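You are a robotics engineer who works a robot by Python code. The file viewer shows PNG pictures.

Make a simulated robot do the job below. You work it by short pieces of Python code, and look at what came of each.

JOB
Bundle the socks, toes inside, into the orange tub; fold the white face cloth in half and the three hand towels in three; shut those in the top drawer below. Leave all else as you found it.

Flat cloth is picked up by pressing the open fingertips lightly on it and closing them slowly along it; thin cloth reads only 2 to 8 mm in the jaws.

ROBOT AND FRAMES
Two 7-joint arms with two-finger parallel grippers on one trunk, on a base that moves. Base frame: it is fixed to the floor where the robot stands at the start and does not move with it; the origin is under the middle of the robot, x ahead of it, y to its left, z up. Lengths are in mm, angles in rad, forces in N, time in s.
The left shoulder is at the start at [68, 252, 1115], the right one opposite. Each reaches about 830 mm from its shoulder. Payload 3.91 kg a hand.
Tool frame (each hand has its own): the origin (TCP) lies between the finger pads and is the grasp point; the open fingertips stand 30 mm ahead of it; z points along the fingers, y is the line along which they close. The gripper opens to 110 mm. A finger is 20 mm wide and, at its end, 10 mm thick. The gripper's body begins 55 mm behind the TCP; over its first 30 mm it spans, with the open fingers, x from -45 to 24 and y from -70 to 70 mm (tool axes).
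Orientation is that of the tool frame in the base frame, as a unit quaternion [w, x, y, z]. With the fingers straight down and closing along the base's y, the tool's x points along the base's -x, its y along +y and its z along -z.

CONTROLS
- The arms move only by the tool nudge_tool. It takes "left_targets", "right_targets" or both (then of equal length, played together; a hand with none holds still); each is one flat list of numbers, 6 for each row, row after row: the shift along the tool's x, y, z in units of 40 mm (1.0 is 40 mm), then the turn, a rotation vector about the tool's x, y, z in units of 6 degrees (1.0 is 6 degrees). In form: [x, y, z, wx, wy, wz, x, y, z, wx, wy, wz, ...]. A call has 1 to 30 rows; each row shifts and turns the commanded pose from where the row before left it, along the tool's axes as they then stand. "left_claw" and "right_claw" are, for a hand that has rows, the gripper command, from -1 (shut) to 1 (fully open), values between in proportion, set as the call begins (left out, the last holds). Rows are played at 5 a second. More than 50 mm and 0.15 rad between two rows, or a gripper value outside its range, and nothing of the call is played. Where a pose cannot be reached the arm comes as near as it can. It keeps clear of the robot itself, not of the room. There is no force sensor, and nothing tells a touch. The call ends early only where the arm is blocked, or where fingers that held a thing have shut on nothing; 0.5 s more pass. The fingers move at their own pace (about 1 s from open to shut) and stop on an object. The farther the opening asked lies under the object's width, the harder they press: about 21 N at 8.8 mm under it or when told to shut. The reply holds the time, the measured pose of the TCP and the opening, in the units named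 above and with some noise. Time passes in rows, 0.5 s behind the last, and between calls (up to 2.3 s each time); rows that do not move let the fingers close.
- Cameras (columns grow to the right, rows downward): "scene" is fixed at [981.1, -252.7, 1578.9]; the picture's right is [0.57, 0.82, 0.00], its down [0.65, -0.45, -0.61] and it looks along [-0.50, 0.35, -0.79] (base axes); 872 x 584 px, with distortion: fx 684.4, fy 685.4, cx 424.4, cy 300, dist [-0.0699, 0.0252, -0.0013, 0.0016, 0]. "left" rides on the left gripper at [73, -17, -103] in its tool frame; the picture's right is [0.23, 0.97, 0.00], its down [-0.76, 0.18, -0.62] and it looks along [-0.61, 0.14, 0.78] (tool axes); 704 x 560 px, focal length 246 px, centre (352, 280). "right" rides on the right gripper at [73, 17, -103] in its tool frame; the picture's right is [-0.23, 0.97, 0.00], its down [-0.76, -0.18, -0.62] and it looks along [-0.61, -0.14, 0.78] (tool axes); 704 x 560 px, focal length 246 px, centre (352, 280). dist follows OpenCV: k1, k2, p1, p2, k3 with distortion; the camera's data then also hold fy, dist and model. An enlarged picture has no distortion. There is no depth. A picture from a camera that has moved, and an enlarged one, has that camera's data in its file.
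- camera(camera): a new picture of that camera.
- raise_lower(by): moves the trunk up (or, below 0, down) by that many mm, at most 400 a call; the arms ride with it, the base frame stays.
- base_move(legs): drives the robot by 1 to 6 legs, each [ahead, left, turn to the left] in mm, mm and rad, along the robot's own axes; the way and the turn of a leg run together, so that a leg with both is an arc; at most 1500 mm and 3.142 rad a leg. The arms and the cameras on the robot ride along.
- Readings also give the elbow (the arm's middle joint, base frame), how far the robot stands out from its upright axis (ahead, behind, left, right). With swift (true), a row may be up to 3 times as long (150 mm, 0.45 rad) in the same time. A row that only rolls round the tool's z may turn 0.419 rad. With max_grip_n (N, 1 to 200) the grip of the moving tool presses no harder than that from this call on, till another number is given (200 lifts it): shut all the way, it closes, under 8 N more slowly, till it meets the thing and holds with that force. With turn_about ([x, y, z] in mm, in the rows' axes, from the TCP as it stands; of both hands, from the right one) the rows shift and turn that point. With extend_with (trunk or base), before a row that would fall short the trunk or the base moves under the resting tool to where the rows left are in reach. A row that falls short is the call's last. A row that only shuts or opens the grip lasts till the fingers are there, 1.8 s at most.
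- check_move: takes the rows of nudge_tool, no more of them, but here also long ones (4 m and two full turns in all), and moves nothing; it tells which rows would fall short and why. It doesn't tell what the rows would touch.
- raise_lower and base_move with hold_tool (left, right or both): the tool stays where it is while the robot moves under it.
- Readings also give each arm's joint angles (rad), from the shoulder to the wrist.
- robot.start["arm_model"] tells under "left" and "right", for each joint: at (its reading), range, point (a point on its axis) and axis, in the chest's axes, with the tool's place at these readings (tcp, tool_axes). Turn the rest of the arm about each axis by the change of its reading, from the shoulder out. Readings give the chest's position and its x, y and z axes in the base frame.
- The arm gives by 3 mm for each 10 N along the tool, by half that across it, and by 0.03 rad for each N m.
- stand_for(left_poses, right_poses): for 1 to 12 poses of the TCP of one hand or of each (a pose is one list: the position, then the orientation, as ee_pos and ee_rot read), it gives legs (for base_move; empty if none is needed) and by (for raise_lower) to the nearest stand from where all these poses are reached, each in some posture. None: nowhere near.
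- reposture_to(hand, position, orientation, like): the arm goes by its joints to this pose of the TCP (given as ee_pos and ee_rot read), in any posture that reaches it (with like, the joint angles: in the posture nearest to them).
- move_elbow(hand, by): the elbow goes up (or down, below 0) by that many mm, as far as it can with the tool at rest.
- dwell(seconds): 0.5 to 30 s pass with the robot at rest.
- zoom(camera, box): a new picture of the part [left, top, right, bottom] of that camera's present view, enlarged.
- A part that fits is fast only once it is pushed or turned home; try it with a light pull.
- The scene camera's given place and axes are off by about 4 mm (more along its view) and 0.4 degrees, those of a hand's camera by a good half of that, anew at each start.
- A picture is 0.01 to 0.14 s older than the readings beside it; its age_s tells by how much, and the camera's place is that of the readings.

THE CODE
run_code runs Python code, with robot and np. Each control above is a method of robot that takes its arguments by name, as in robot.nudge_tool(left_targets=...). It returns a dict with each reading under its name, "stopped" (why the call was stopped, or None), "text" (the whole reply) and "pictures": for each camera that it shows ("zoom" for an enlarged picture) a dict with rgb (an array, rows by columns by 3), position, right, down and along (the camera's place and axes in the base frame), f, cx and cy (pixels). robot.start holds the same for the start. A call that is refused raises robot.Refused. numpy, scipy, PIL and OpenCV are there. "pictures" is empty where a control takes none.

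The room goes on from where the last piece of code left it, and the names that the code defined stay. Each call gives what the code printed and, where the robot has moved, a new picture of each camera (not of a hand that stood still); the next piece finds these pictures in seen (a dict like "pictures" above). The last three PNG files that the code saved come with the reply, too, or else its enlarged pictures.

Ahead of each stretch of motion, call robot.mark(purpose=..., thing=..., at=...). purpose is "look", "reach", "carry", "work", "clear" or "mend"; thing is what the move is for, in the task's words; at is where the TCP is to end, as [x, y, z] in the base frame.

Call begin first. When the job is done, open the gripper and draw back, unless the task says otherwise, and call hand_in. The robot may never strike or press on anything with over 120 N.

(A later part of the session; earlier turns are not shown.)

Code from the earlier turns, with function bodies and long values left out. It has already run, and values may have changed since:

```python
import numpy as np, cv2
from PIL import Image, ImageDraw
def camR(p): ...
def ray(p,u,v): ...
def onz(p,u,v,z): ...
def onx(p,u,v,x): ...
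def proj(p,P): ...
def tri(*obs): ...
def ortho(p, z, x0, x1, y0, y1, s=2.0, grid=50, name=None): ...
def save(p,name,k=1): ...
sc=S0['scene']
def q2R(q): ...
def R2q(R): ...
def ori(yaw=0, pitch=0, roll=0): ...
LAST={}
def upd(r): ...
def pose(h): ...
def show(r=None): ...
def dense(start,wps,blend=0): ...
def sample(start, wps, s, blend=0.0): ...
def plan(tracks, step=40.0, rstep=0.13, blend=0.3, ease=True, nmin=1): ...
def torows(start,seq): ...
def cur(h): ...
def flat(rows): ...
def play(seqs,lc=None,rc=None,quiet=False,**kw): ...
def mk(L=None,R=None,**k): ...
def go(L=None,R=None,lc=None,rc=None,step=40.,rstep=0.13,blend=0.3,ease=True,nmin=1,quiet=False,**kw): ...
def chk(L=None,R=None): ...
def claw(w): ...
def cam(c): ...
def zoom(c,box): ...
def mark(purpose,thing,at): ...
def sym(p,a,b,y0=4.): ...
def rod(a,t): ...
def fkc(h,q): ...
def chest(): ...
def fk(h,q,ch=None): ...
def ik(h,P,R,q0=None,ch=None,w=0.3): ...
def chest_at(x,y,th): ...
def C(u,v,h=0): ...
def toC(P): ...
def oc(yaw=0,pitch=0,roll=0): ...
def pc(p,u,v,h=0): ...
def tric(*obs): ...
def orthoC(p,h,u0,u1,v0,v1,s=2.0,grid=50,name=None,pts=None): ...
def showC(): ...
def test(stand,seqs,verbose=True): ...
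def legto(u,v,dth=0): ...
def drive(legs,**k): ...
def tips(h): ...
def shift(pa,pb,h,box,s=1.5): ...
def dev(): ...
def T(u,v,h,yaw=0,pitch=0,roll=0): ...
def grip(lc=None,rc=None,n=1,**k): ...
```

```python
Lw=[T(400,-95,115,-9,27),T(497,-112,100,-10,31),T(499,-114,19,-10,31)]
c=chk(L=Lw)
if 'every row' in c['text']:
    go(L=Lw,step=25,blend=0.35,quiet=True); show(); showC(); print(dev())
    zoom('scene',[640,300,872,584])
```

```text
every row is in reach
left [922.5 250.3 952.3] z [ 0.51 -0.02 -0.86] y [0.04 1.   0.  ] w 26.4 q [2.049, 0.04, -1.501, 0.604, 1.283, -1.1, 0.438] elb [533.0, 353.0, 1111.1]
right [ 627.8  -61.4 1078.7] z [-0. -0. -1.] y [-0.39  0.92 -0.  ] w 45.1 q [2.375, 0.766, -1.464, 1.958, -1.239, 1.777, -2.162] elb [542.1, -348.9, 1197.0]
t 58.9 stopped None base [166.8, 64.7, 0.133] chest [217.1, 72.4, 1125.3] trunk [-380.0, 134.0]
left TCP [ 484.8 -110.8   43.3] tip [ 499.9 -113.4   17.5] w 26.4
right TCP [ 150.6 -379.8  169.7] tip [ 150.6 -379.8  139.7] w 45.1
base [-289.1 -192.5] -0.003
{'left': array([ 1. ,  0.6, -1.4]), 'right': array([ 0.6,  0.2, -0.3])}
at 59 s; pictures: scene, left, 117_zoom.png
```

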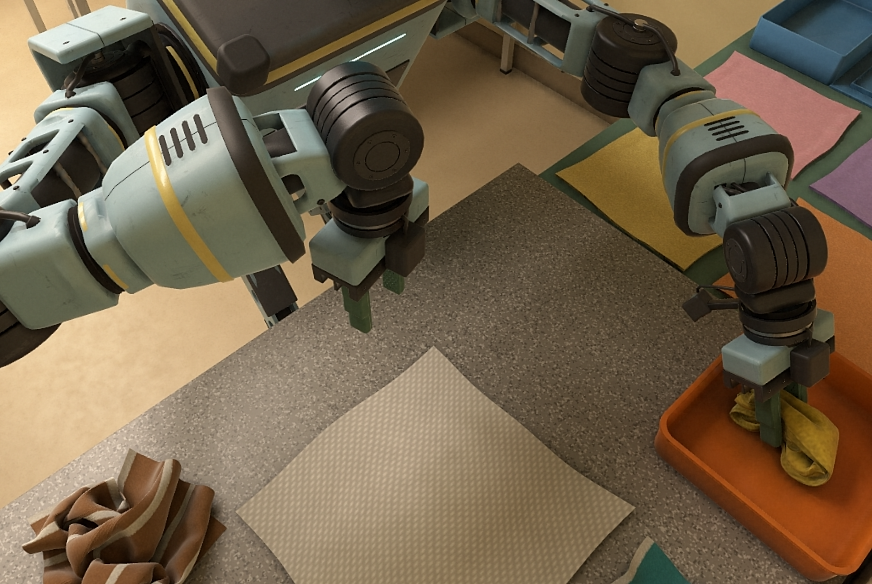

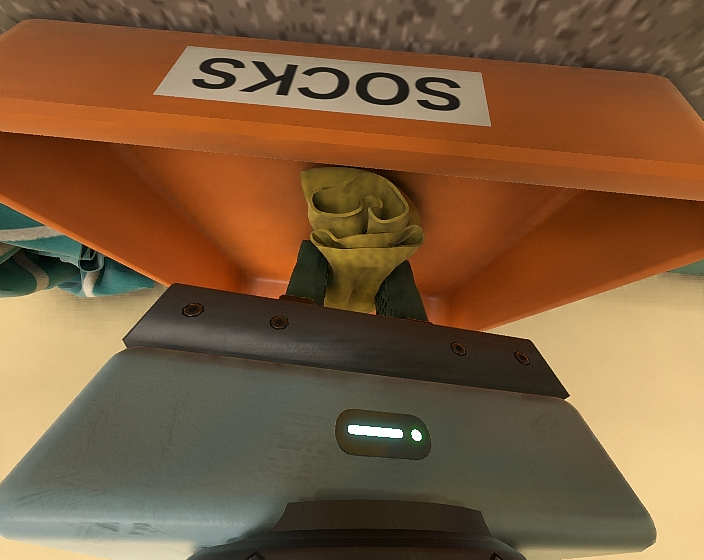

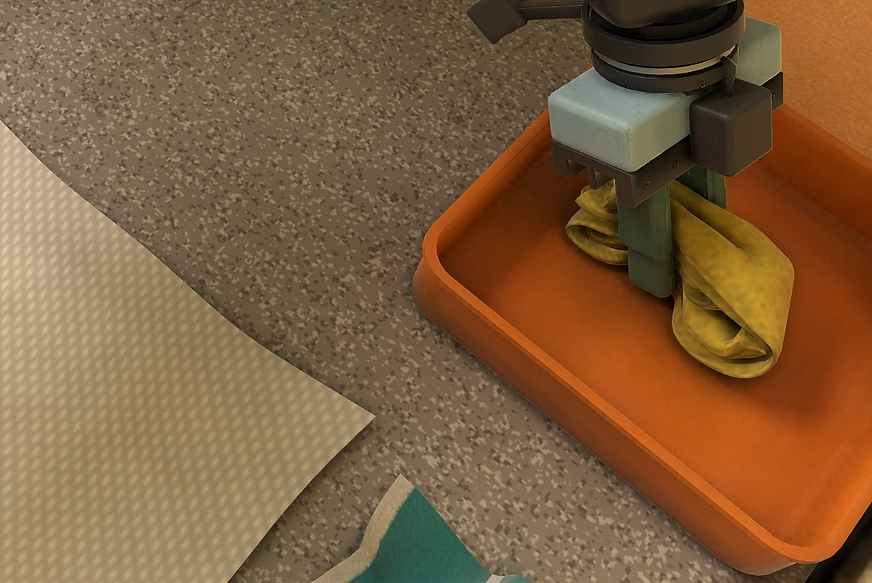

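```python
mark('clear','socks',T(350,-72,110,-90)[0])
go(L=[T(499,-114,16,-10,31)],lc=claw(95),nmin=3,ease=False,quiet=True)
Lw=[T(470,-108,110,-12,29),T(350,-72,110,-90,0,8)]
Rw=[T(200,-365,135,-5),T(355,-312,110,-90,0,12)]
c=chk(L=Lw,R=Rw)
if 'every row' in c['text']:
    go(L=Lw,R=Rw,quiet=True); show(); showC()
    zoom('scene',[660,330,872,560])
```

```text
every row is in reach
left [ 780.7  270.9 1047. ] z [ 0.14  0.02 -0.99] y [0.98 0.13 0.14] w 94.8 q [2.264, 0.316, -1.517, 1.15, 1.588, -1.658, -0.735] elb [507.1, 442.1, 1177.2]
right [ 815.9   32.2 1048.2] z [ 0.21  0.03 -0.98] y [0.97 0.13 0.21] w 45.1 q [2.349, 0.344, -1.667, 1.218, -1.485, 1.524, -0.698] elb [589.0, -216.0, 1199.2]
t 63.5 stopped None base [166.8, 64.7, 0.133] chest [217.6, 72.3, 1123.3] trunk [-380.0, 134.0]
left TCP [347.1 -71.2 138. ] tip [351.2 -71.2 108.3] w 94.8
right TCP [ 349.7 -312.4  139.2] tip [ 355.9 -312.4  109.9] w 45.1
base [-289.1 -192.5] -0.003
at 63 s; pictures: scene, right, left, 122_zoom.png
```

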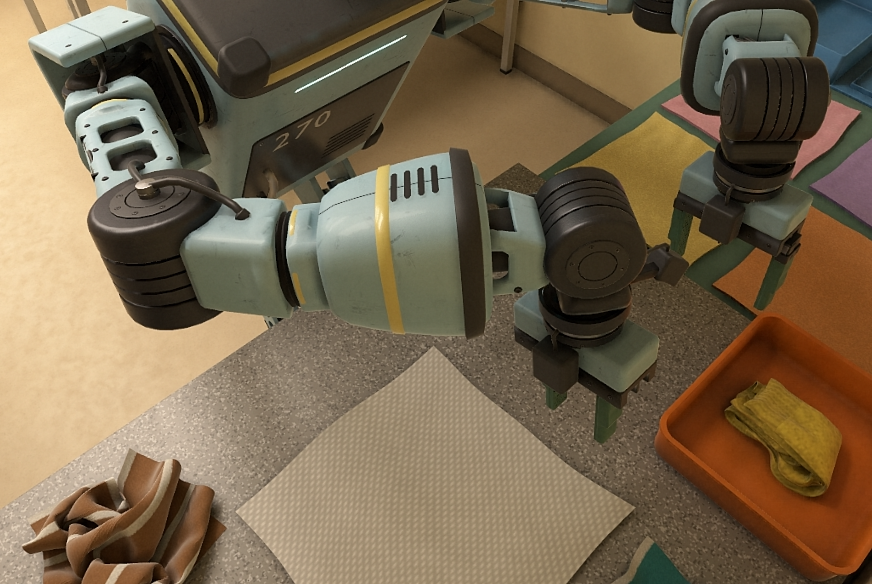

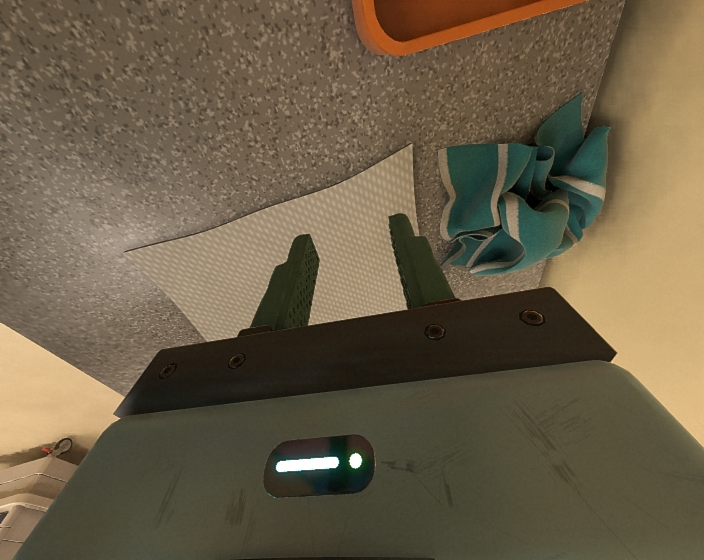

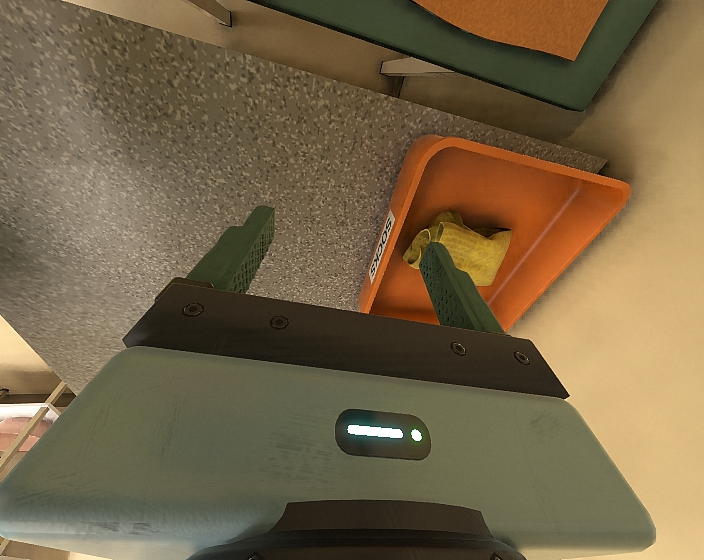

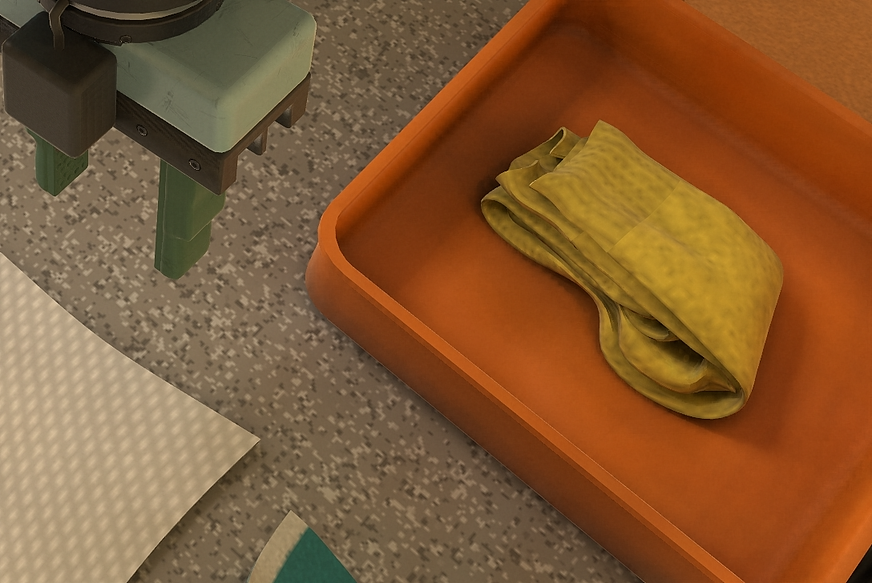

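```python
teal1=zoom('right',[420,80,640,290]); room1=zoom('right',[0,400,200,560]); room2=zoom('left',[0,330,150,490])
P0=cam('right')
```

```text
at 63 s; pictures: 124_zoom.png, 125_zoom.png, 126_zoom.png
```

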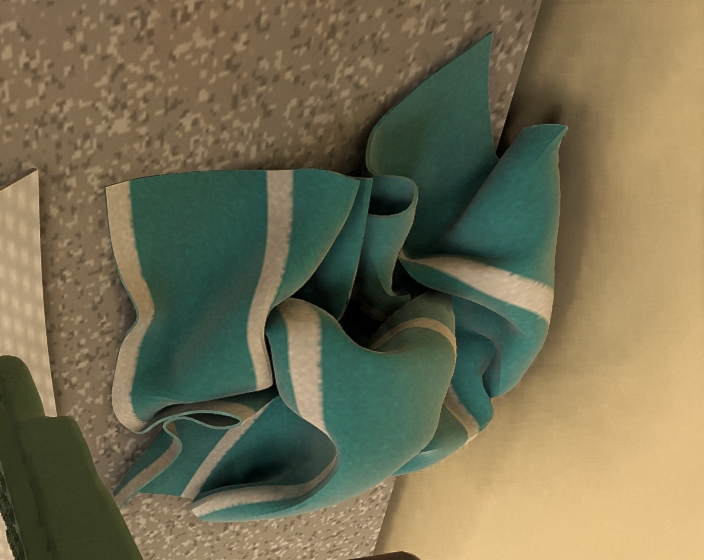

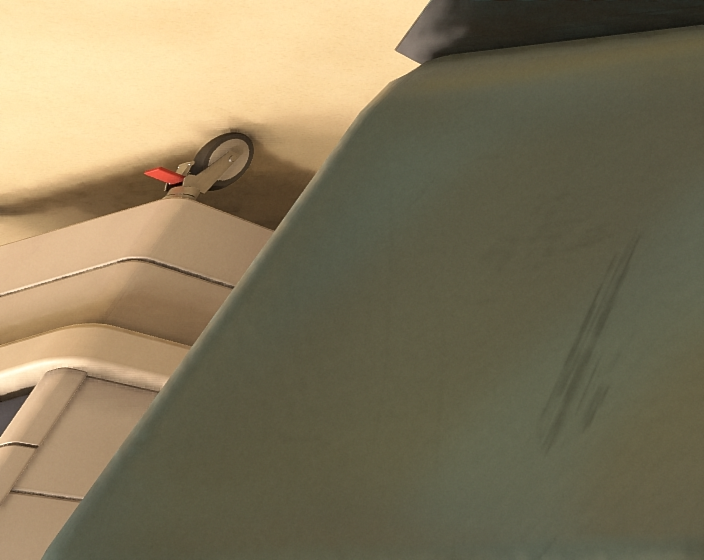

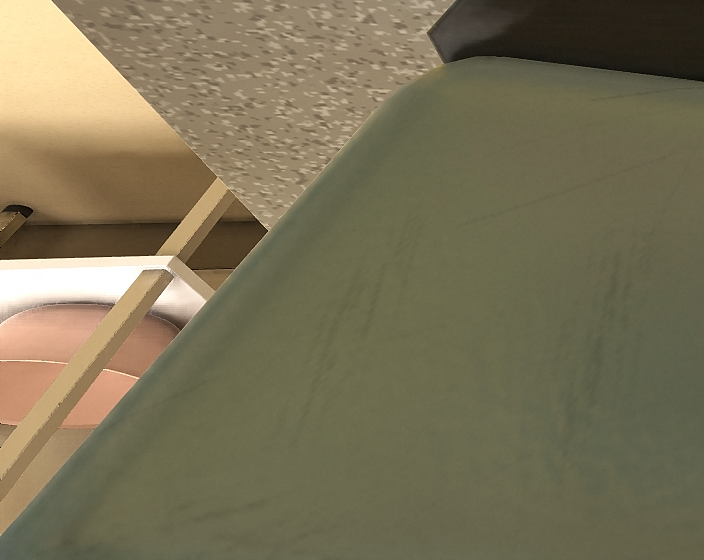

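```python
mark('reach','white face cloth',C(378,-321,138))
r=drive([legto(-260,-442)])
pl=cam('left'); pr=cam('right')
orthoC(pl,5,130,480,-620,-260,s=2,name='a.png',pts=tips('left')); orthoC(pr,3,130,480,-660,-300,s=2,name='b.png',pts=tips('right'))
```

```text
None
left TCP [ 376.3 -320.7  138.4] tip [ 380.4 -320.7  108.7] w 94.8
right TCP [ 378.3 -562.1  139.5] tip [ 384.6 -562.1  110.2] w 45.1
base [-263.4 -441.2] 0.001
[280.0, -170.1, 1123.1] [700.0, 300.0, 400.0, 410.0]
at 67 s; pictures: scene, right, left, a.png, b.png
```

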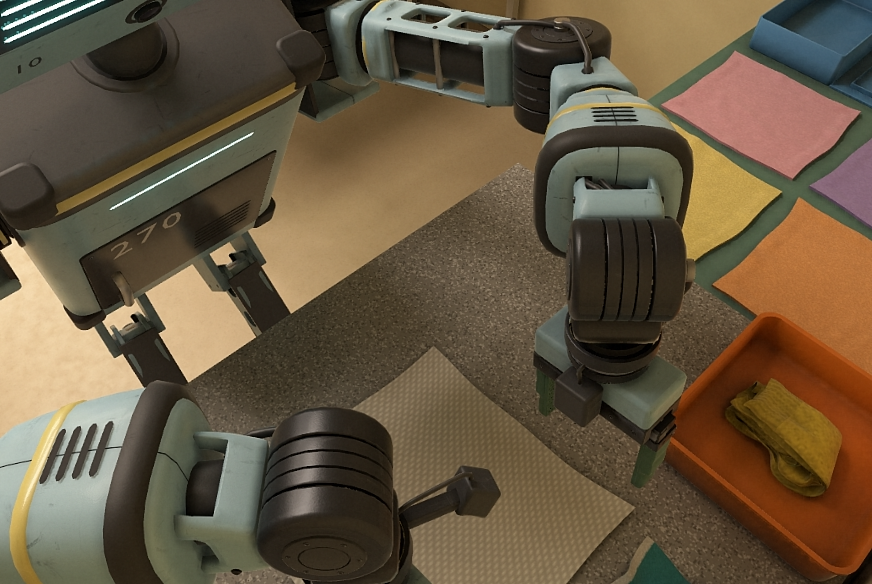

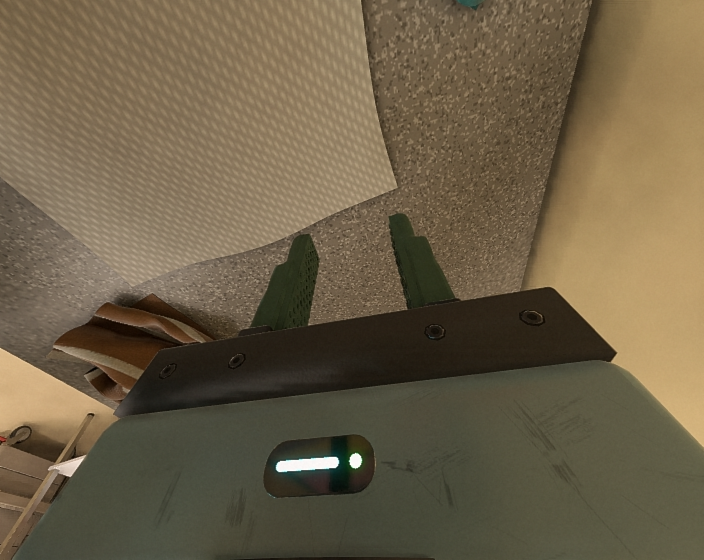

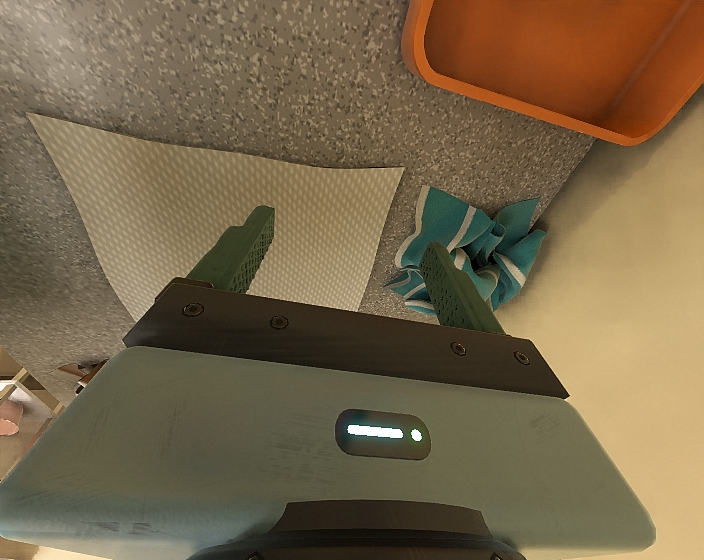

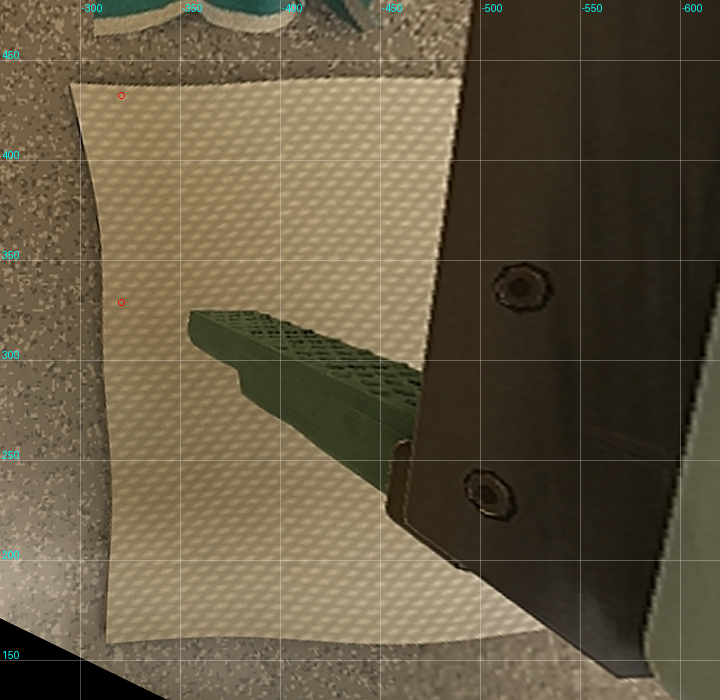

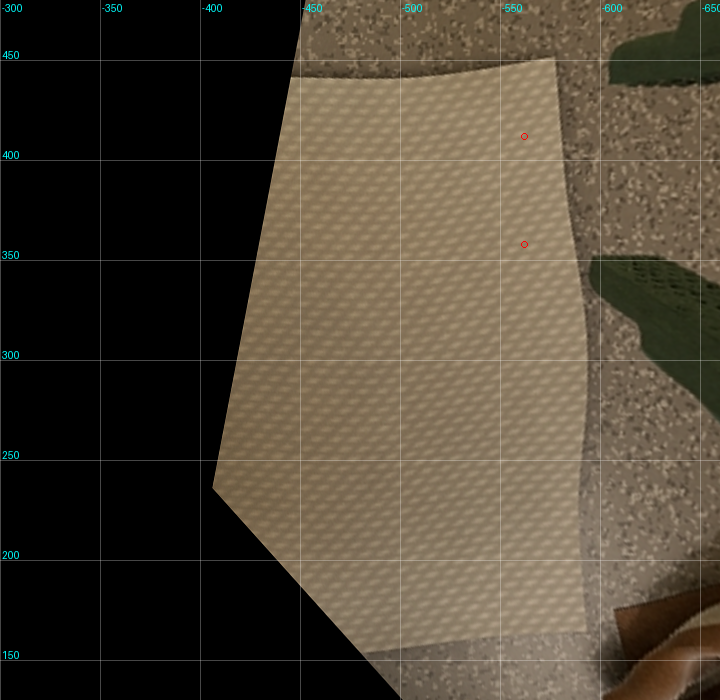

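```python
GL=T(422,-317,5,-90,8,-1); GR=T(434,-558,3,-90,-13,-1)
Lw=[T(420,-317,30,-90,8,0),GL]; Rw=[T(431,-558,30,-90,-13,0),GR]
def foldpath(a,b,peak,yaw0,p0,rollend,hend=14):
    a=np.array(a,float); b=np.array(b,float); W=[]
    for f,hh,rr in((0.10,0.5,0.0),(0.42,1.0,0.3),(0.78,0.72,0.75),(1,None,1)):
        p=a+(b-a)*f; W.append(T(p[0],p[1],hend if hh is None else peak*hh,yaw0,p0*(1-f),rollend*rr))
    return W
FL=foldpath((408,-317),(190,-332),85,-90,8,38); FR=foldpath((420,-558),(197,-573),85,-90,-13,38)
chk(L=Lw+FL,R=Rw+FR)
for h,W in(('left',Lw+FL),('right',Rw+FR)):
    q=LAST[h+'_joint angles']
    for p,R in W: q,e=ik(h,p,R,q); print(h,q.round(2),round(e,1))
```

```text
every row is in reach
left [ 2.11  0.19 -1.48  0.72  1.65 -1.59 -1.03] 0.0
left [ 2.08  0.16 -1.49  0.67  1.64 -1.57 -1.06] 0.0
left [ 2.13  0.31 -1.48  1.02  1.65 -1.61 -0.86] 0.0
left [ 2.19  0.52 -1.46  1.61  1.54 -1.58 -0.47] 0.0
left [ 2.15  0.63 -1.49  2.16  1.2  -1.59 -0.04] 0.0
left [ 2.06  0.59 -1.63  2.41  0.87 -1.7   0.22] 0.0
right [ 2.14  0.15 -1.57  0.6  -1.34  1.53 -1.12] 0.0
right [ 2.09  0.1  -1.57  0.5  -1.35  1.52 -1.18] 0.0
right [ 2.16  0.3  -1.57  0.94 -1.35  1.52 -0.93] 0.0
right [ 2.27  0.55 -1.57  1.58 -1.51  1.46 -0.52] 0.0
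right [ 2.25  0.69 -1.61  2.16 -1.9   1.47 -0.06] 0.0
right [ 2.16  0.68 -1.72  2.43 -2.25  1.59  0.21] 0.0
at 67 s; pictures: scene
```

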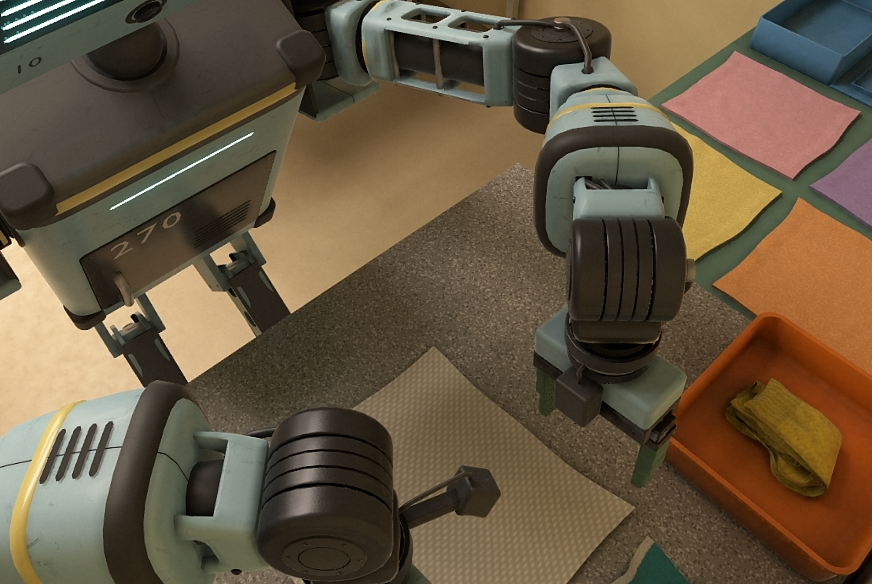

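```python
mark('reach','white face cloth',GL[0])
go(L=[T(420,-317,35,-90,8,0),T(422,-317,13,-90,8,-2)],R=[T(431,-558,35,-90,-13,0),T(434,-558,12,-90,-13,-2)],lc=claw(34),rc=claw(34),step=25,quiet=True); print(dev())
go(L=[T(422,-317,5.5,-90,8,-2)],R=[T(434,-558,4,-90,-13,-2)],step=5,quiet=True); print(dev()); showC()
zoom('left',[250,150,470,325]); zoom('right',[240,140,460,315])
```

```text
{'left': array([-0.5, -0.3,  0.6]), 'right': array([-0. , -0.1, -0.5])}
{'left': array([-0.7,  0.2,  4.5]), 'right': array([-0.6,  0.2,  3.3])}
left TCP [ 422.3 -312.7   39.7] tip [ 421.3 -316.8   10. ] w 34.1
right TCP [ 434.5 -564.5   36.5] tip [ 433.3 -557.7    7.3] w 33.9
base [-263.3 -441.4] 0.001
at 69 s; pictures: scene, right, left, 136_zoom.png, 137_zoom.png
```

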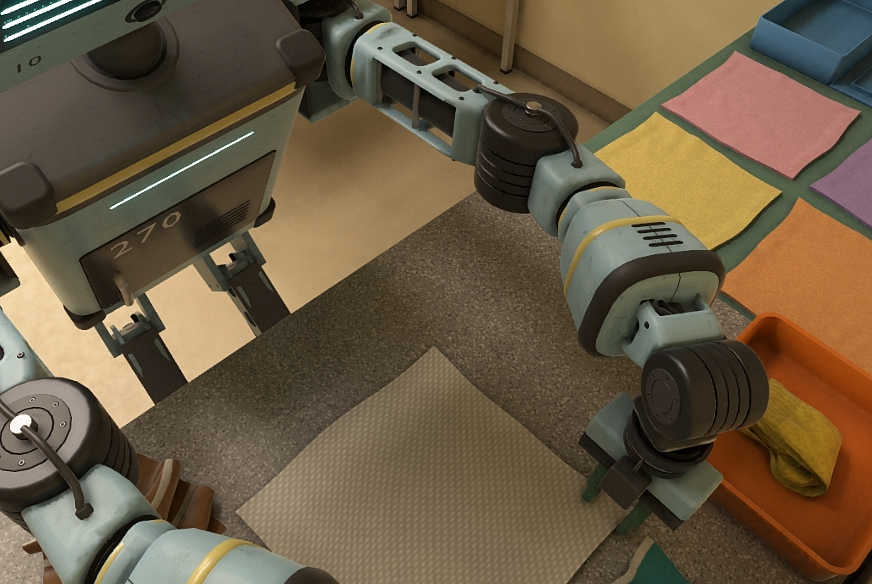

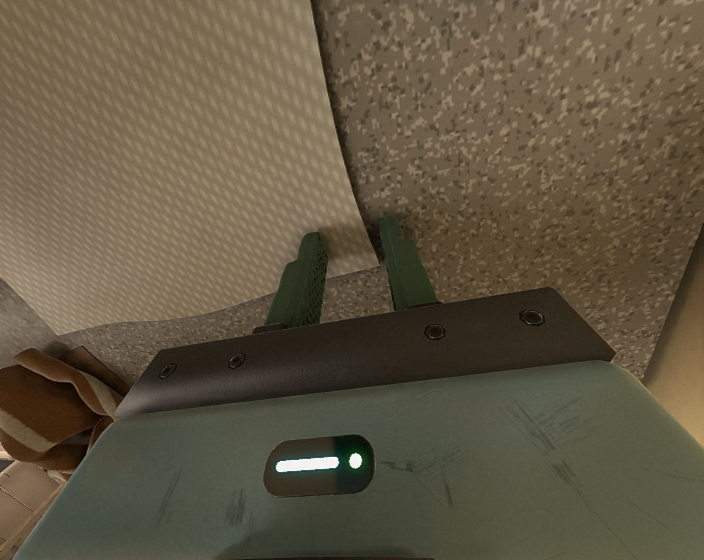

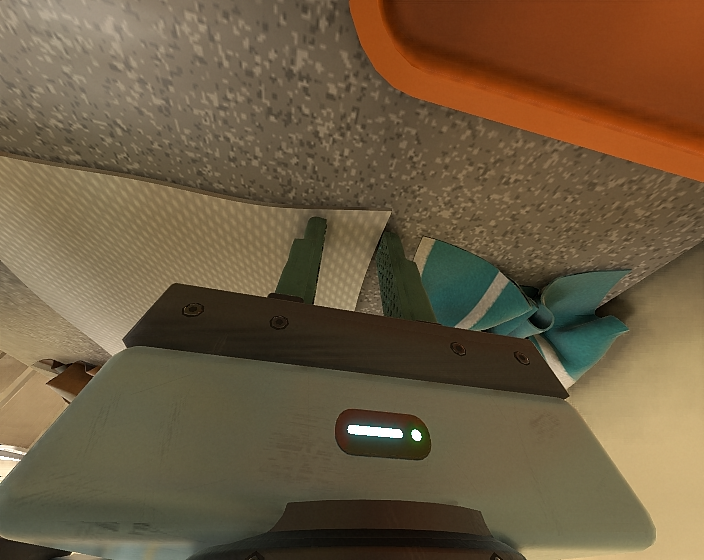

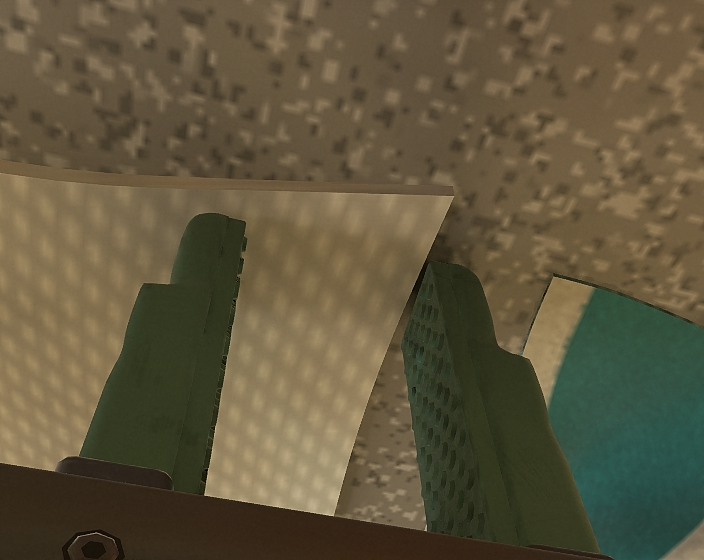

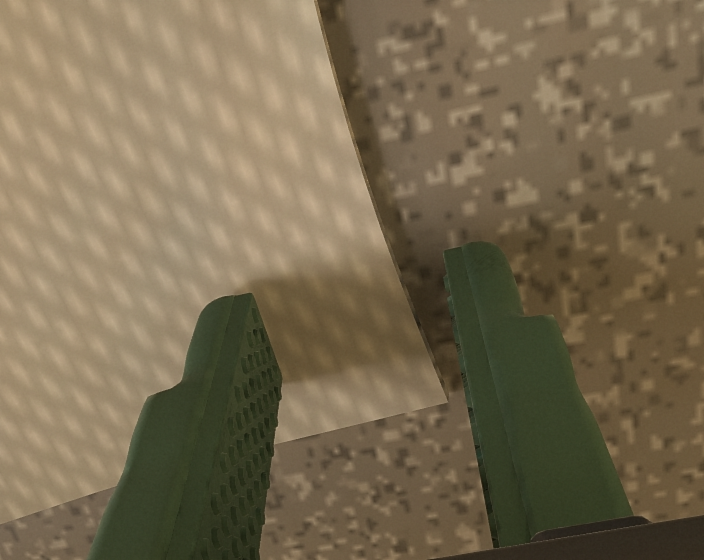

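```python
mark('work','white face cloth',T(410,-317,8.5,-90,8,-2)[0])
go(L=[T(421,-317,8.5,-90,8,-2),T(410,-317,8.5,-90,8,-2)],R=[T(433,-558,5.8,-90,-13,-2),T(423,-558,5.8,-90,-13,-2)],lc=-1,rc=-1,nmin=8,max_grip_n=7.5,ease=False,blend=0,quiet=True); print(dev(),LAST['left_gripper_width'],LAST['right_gripper_width'])
grip(lc=-1,rc=-1,max_grip_n=10); showC()
zoom('left',[250,150,470,325]); zoom('right',[240,140,460,315])
```

```text
{'left': array([-0.7, -0.3,  1.3]), 'right': array([0.2, 1.4, 2.3])} 0.0 17.8
grip 0.0 12.3 None 73.1
left TCP [ 410.3 -313.1   39.5] tip [ 409.4 -317.3    9.8] w 0.0
right TCP [ 424.4 -563.4   37.8] tip [ 423.5 -556.5    8.6] w 12.3
base [-263.4 -441.4] 0.001
at 73 s; pictures: scene, right, left, 141_zoom.png, 142_zoom.png
```

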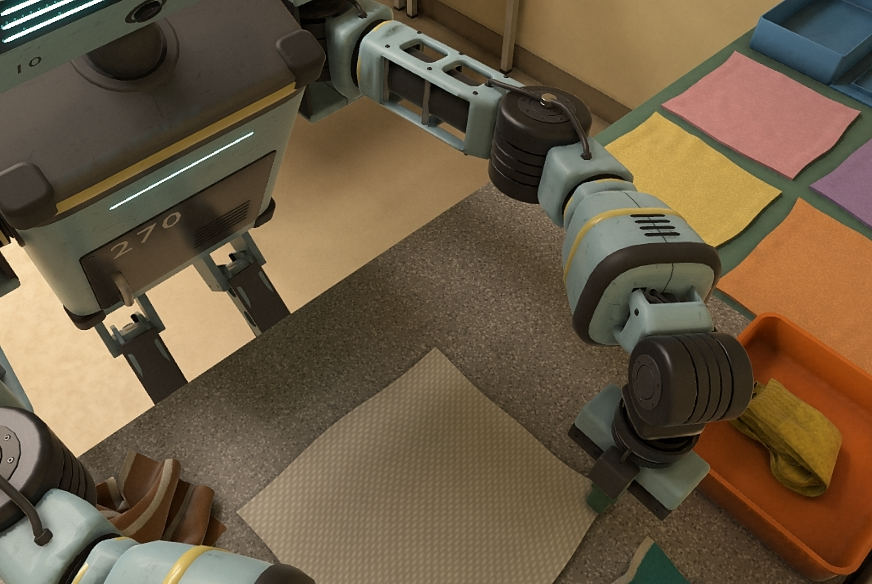

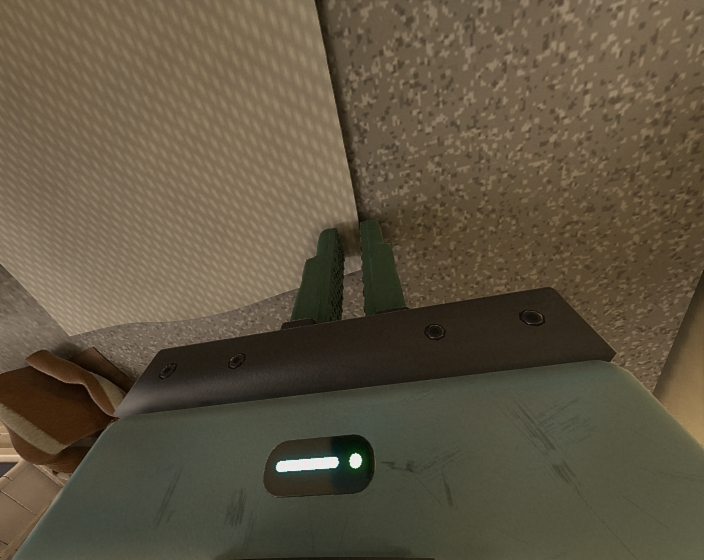

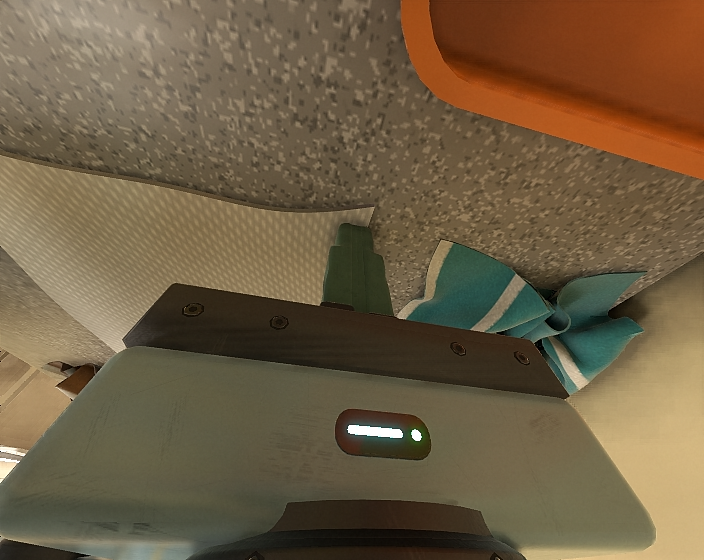

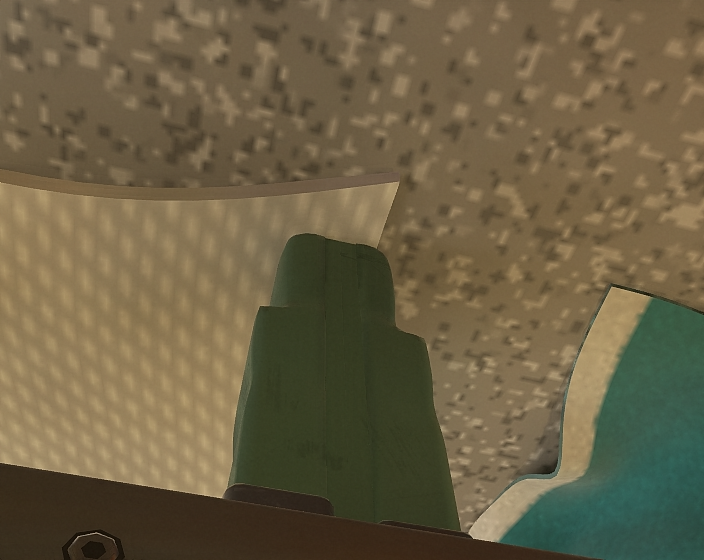

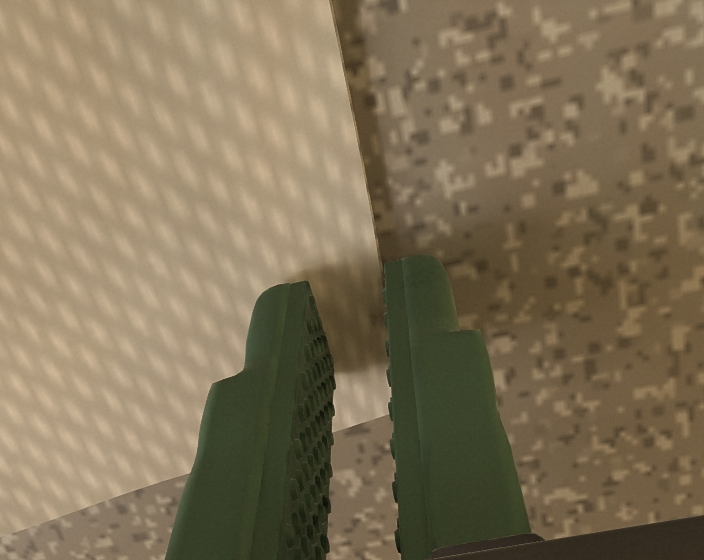

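```python
pl=zoom('left',[0,60,480,400]); pr=zoom('right',[0,0,480,380]); z=zoom('scene',[400,330,700,584])
a=orthoC(pl,7,130,480,-460,-260,s=2,pts=tips('left')); b=orthoC(pr,5,130,480,-660,-400,s=2,pts=tips('right'))
im=Image.new('RGB',(a.width+b.width,a.height)); im.paste(a,(0,0)); im.paste(b,(a.width,0)); im.save('a.png'); save(z,'b.png'); save(pl,'c.png')
```

```text
at 73 s; pictures: a.png, b.png, c.png
```

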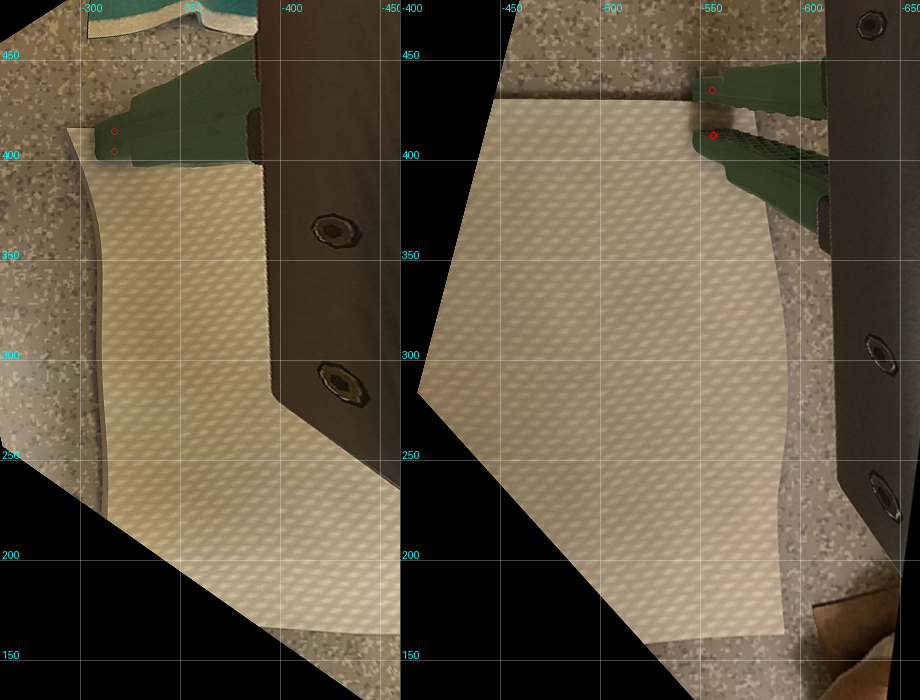

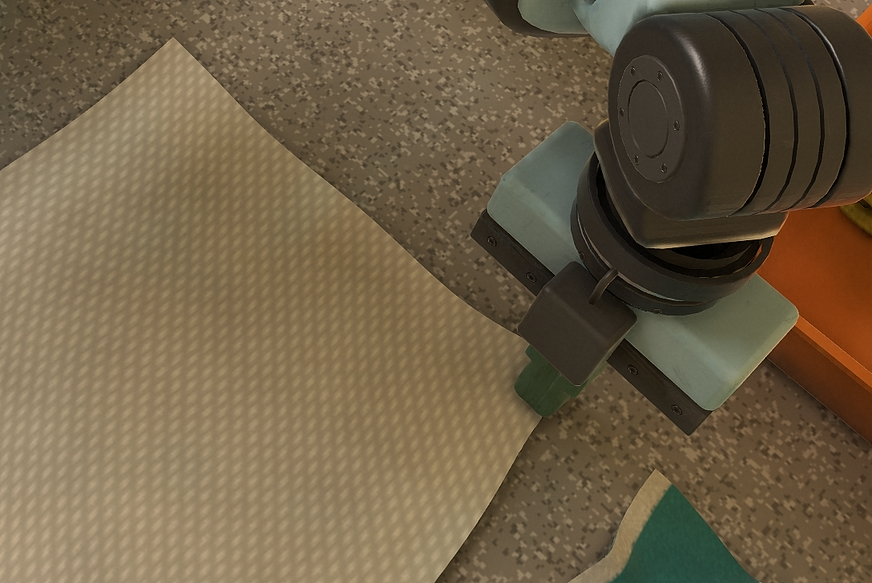

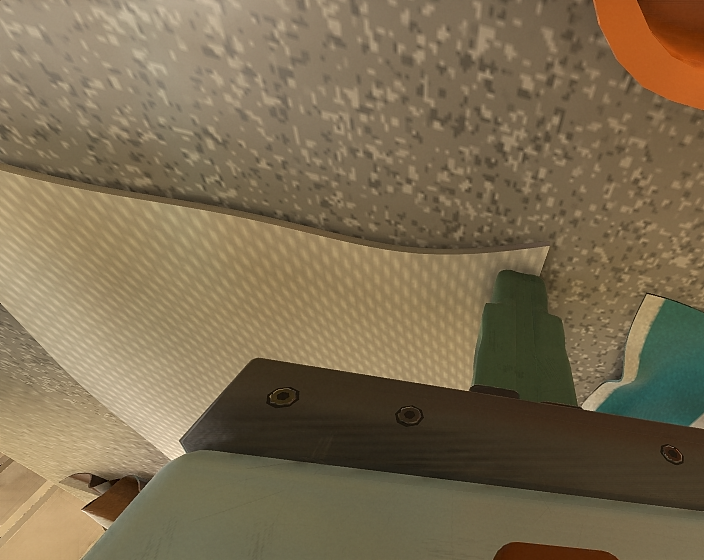

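```python
pl2=zoom('left',[200,140,420,315]); pr2=zoom('right',[220,130,440,305])
a=orthoC(pl2,7,330,450,-380,-280,s=6,grid=20); b=orthoC(pr2,5,340,460,-610,-510,s=6,grid=20)
im=Image.new('RGB',(a.width+b.width,a.height)); im.paste(a,(0,0)); im.paste(b,(a.width,0)); im.save('a.png')
print(pc(z,174,38,5), pc(sc,433,347,5))
a=orthoC(pl,7,200,450,-380,-280,s=4,grid=50); b=orthoC(P0,5,200,450,-380,-280,s=4,grid=50); c=orthoC(pr,5,200,450,-610,-510,s=4,grid=50)
im=Image.new('RGB',(1200,a.height)); im.paste(a,(0,0)); im.paste(b,(400,0)); im.paste(c,(800,0)); im.save('b.png')
```

```text
[ 157.1837078 -310.0048041    5.       ] [ 154.94487871 -312.45483265    5.        ]
at 73 s; pictures: a.png, b.png
```

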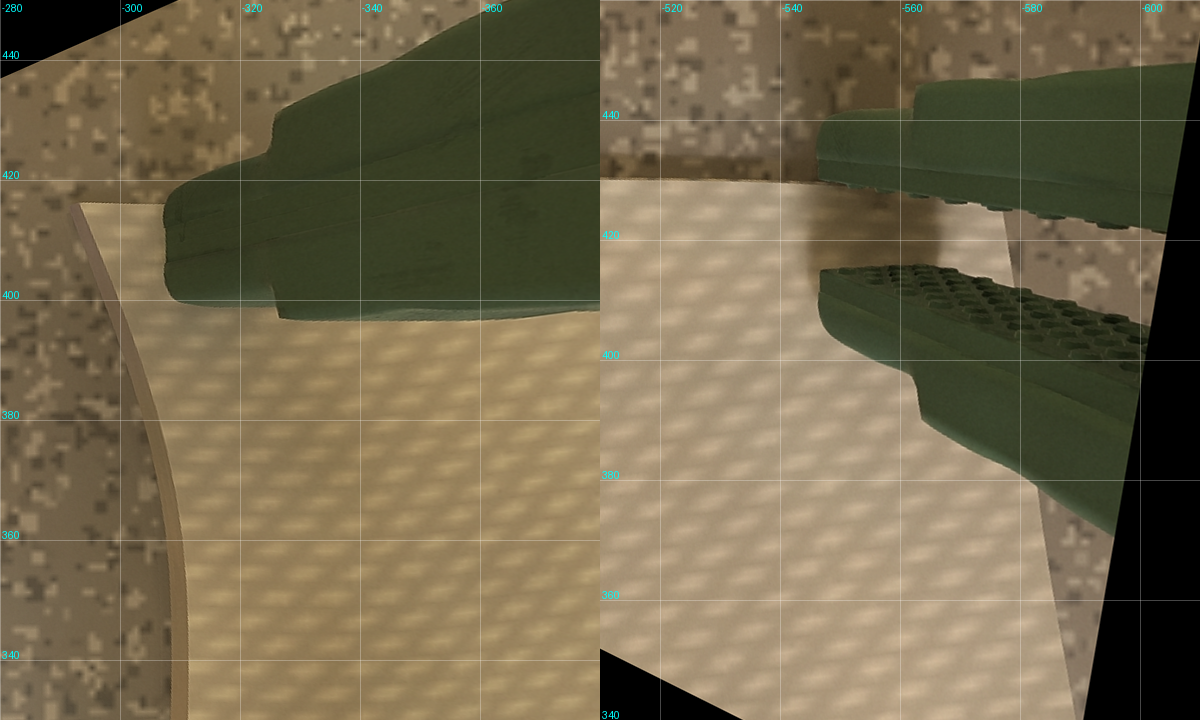

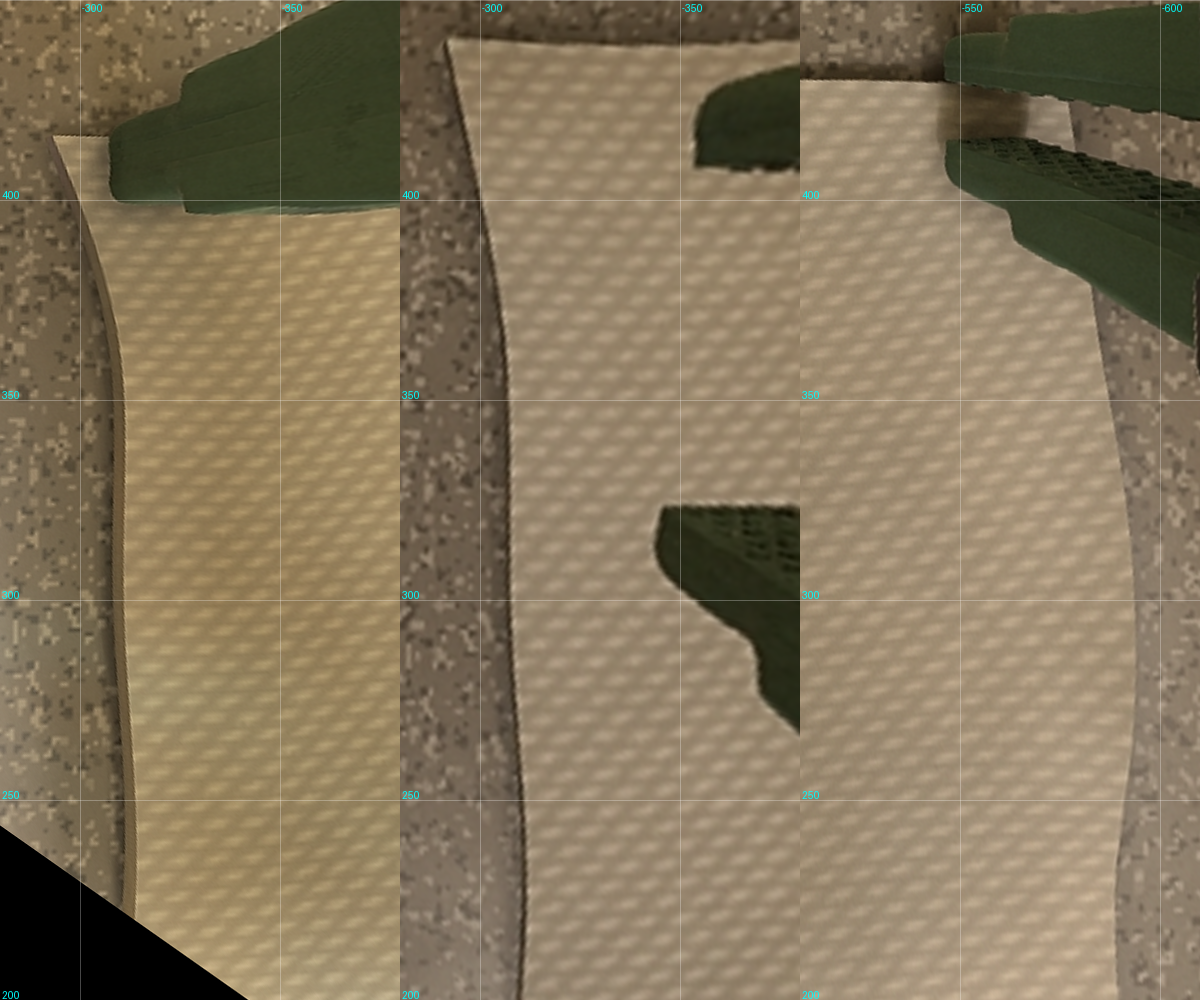

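```python
mark('mend','white face cloth',T(395,-320,22,-90,0,0)[0])
go(L=[T(409,-317,22,-90,7,-1)],R=[T(422,-558,20,-90,-12,-1)],step=12,quiet=True)
go(L=[T(393,-319,22,-90,0,0)],R=[T(402,-558,20,-90,0,0)],lc=claw(56),rc=claw(56),step=12,rstep=0.08,max_grip_n=20,quiet=True); show(); print(dev())
def two(hl=7,hr=5,bl=(300,480,-420,-260),br=(300,480,-640,-480),s=3.5,name='a.png'):
    pl=cam('left'); pr=cam('right')
    a=orthoC(pl,hl,*bl,s=s,grid=20,pts=tips('left')); b=orthoC(pr,hr,*br,s=s,grid=20,pts=tips('right'))
    im=Image.new('RGB',(a.width+b.width,max(a.height,b.height))); im.paste(a,(0,0)); im.paste(b,(a.width,0)); im.save(name); return pl,pr
pl,pr=two()
```

```text
left [859.7  32.1 961.2] z [ 0.  0. -1.] y [0.99 0.13 0.  ] w 56.1 q [2.119, 0.229, -1.538, 0.93, 1.58, -1.632, -0.866] elb [585.0, 172.1, 1131.0]
right [ 901.2 -203.6  958.9] z [-0. -0. -1.] y [ 0.99  0.13 -0.  ] w 55.9 q [2.171, 0.171, -1.679, 0.827, -1.435, 1.573, -0.918] elb [662.9, -400.0, 1144.9]
t 75.2 stopped None base [225.9, -178.5, 0.137] chest [279.8, -169.7, 1124.0] trunk [-378.0, 136.0]
{'left': array([0.1, 0.5, 0.2]), 'right': array([ 0.3,  0.4, -0.1])}
at 75 s; pictures: scene, right, left, a.png
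```

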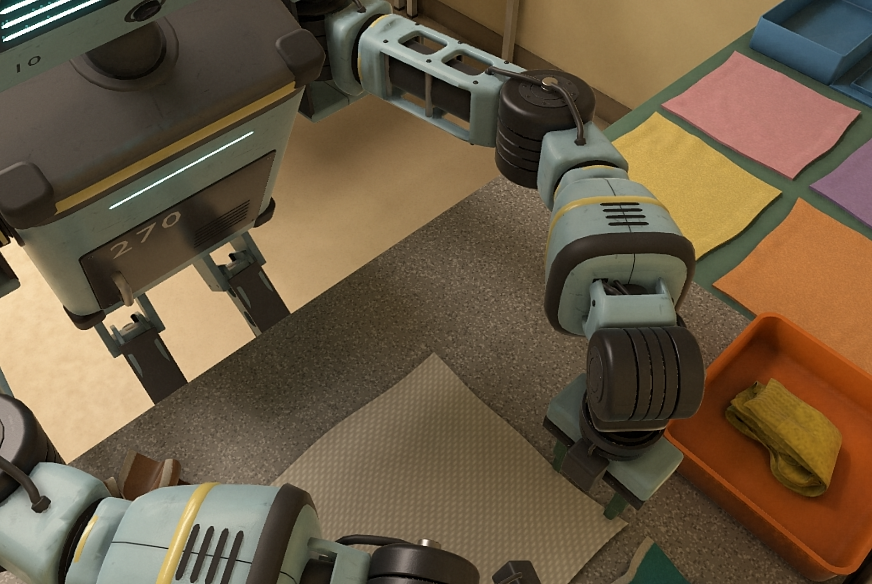

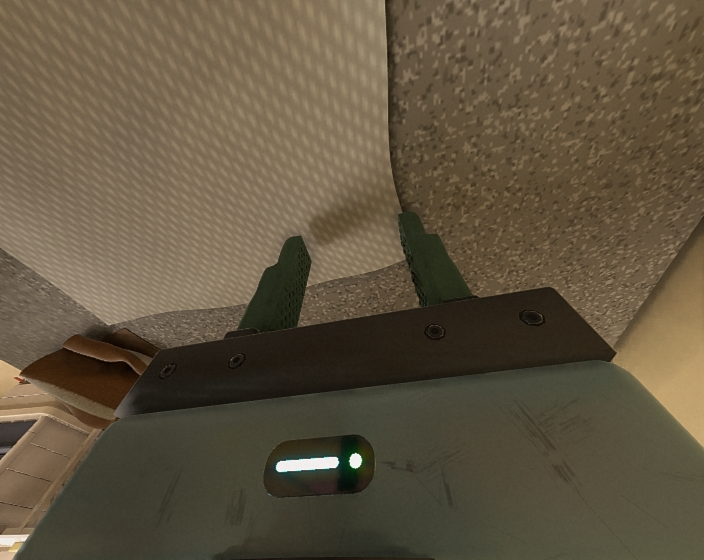

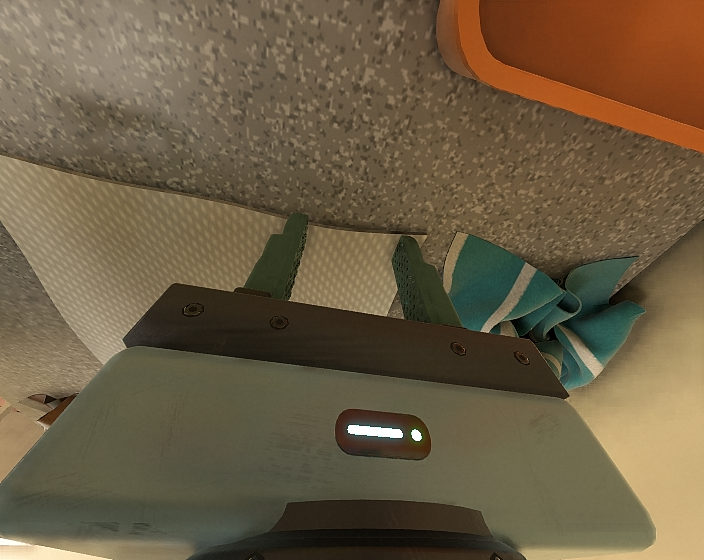

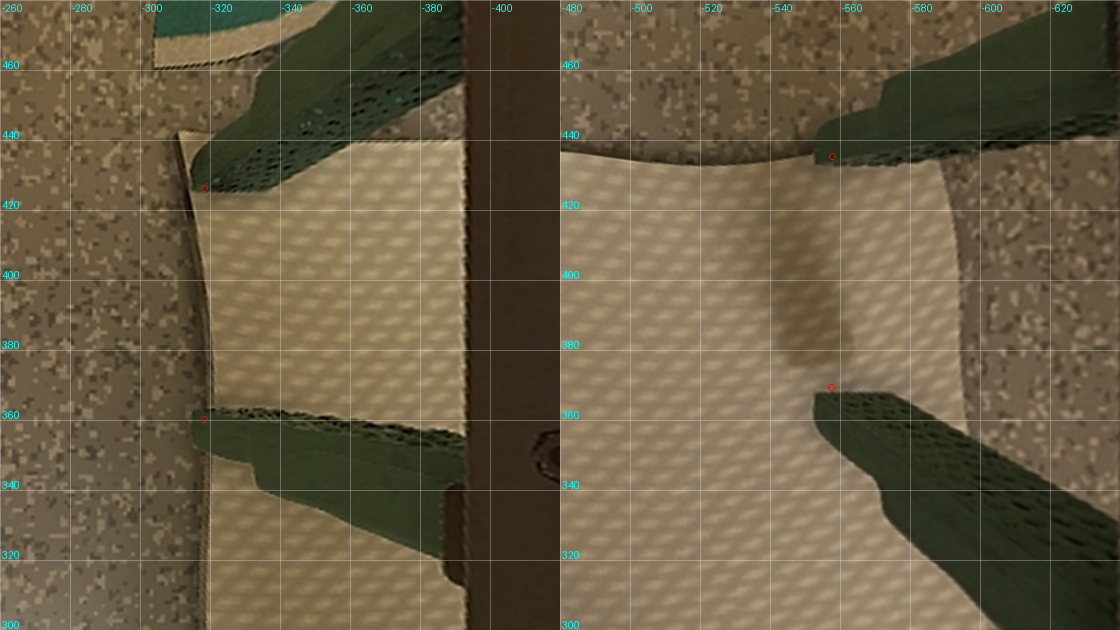

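```python
gl=(399,-338); gr=(394,-572)
go(L=[T(*gl,15,-90),T(*gl,6,-90)],R=[T(*gr,13,-90),T(*gr,3.5,-90)],step=8,blend=0.15,quiet=True); print(dev()); showC()
zoom('left',[250,150,470,325]); zoom('right',[240,140,460,315])
```

```text
{'left': array([-0.9, -0.3,  3.1]), 'right': array([0.1, 0.8, 3.7])}
left TCP [ 398.1 -338.3   39.1] tip [ 398.2 -338.4    9.1] w 56.1
right TCP [ 394.1 -571.2   37.2] tip [ 394.1 -571.2    7.2] w 55.9
base [-263.4 -441.3] 0.001
at 76 s; pictures: scene, right, left, 155_zoom.png, 156_zoom.png
```

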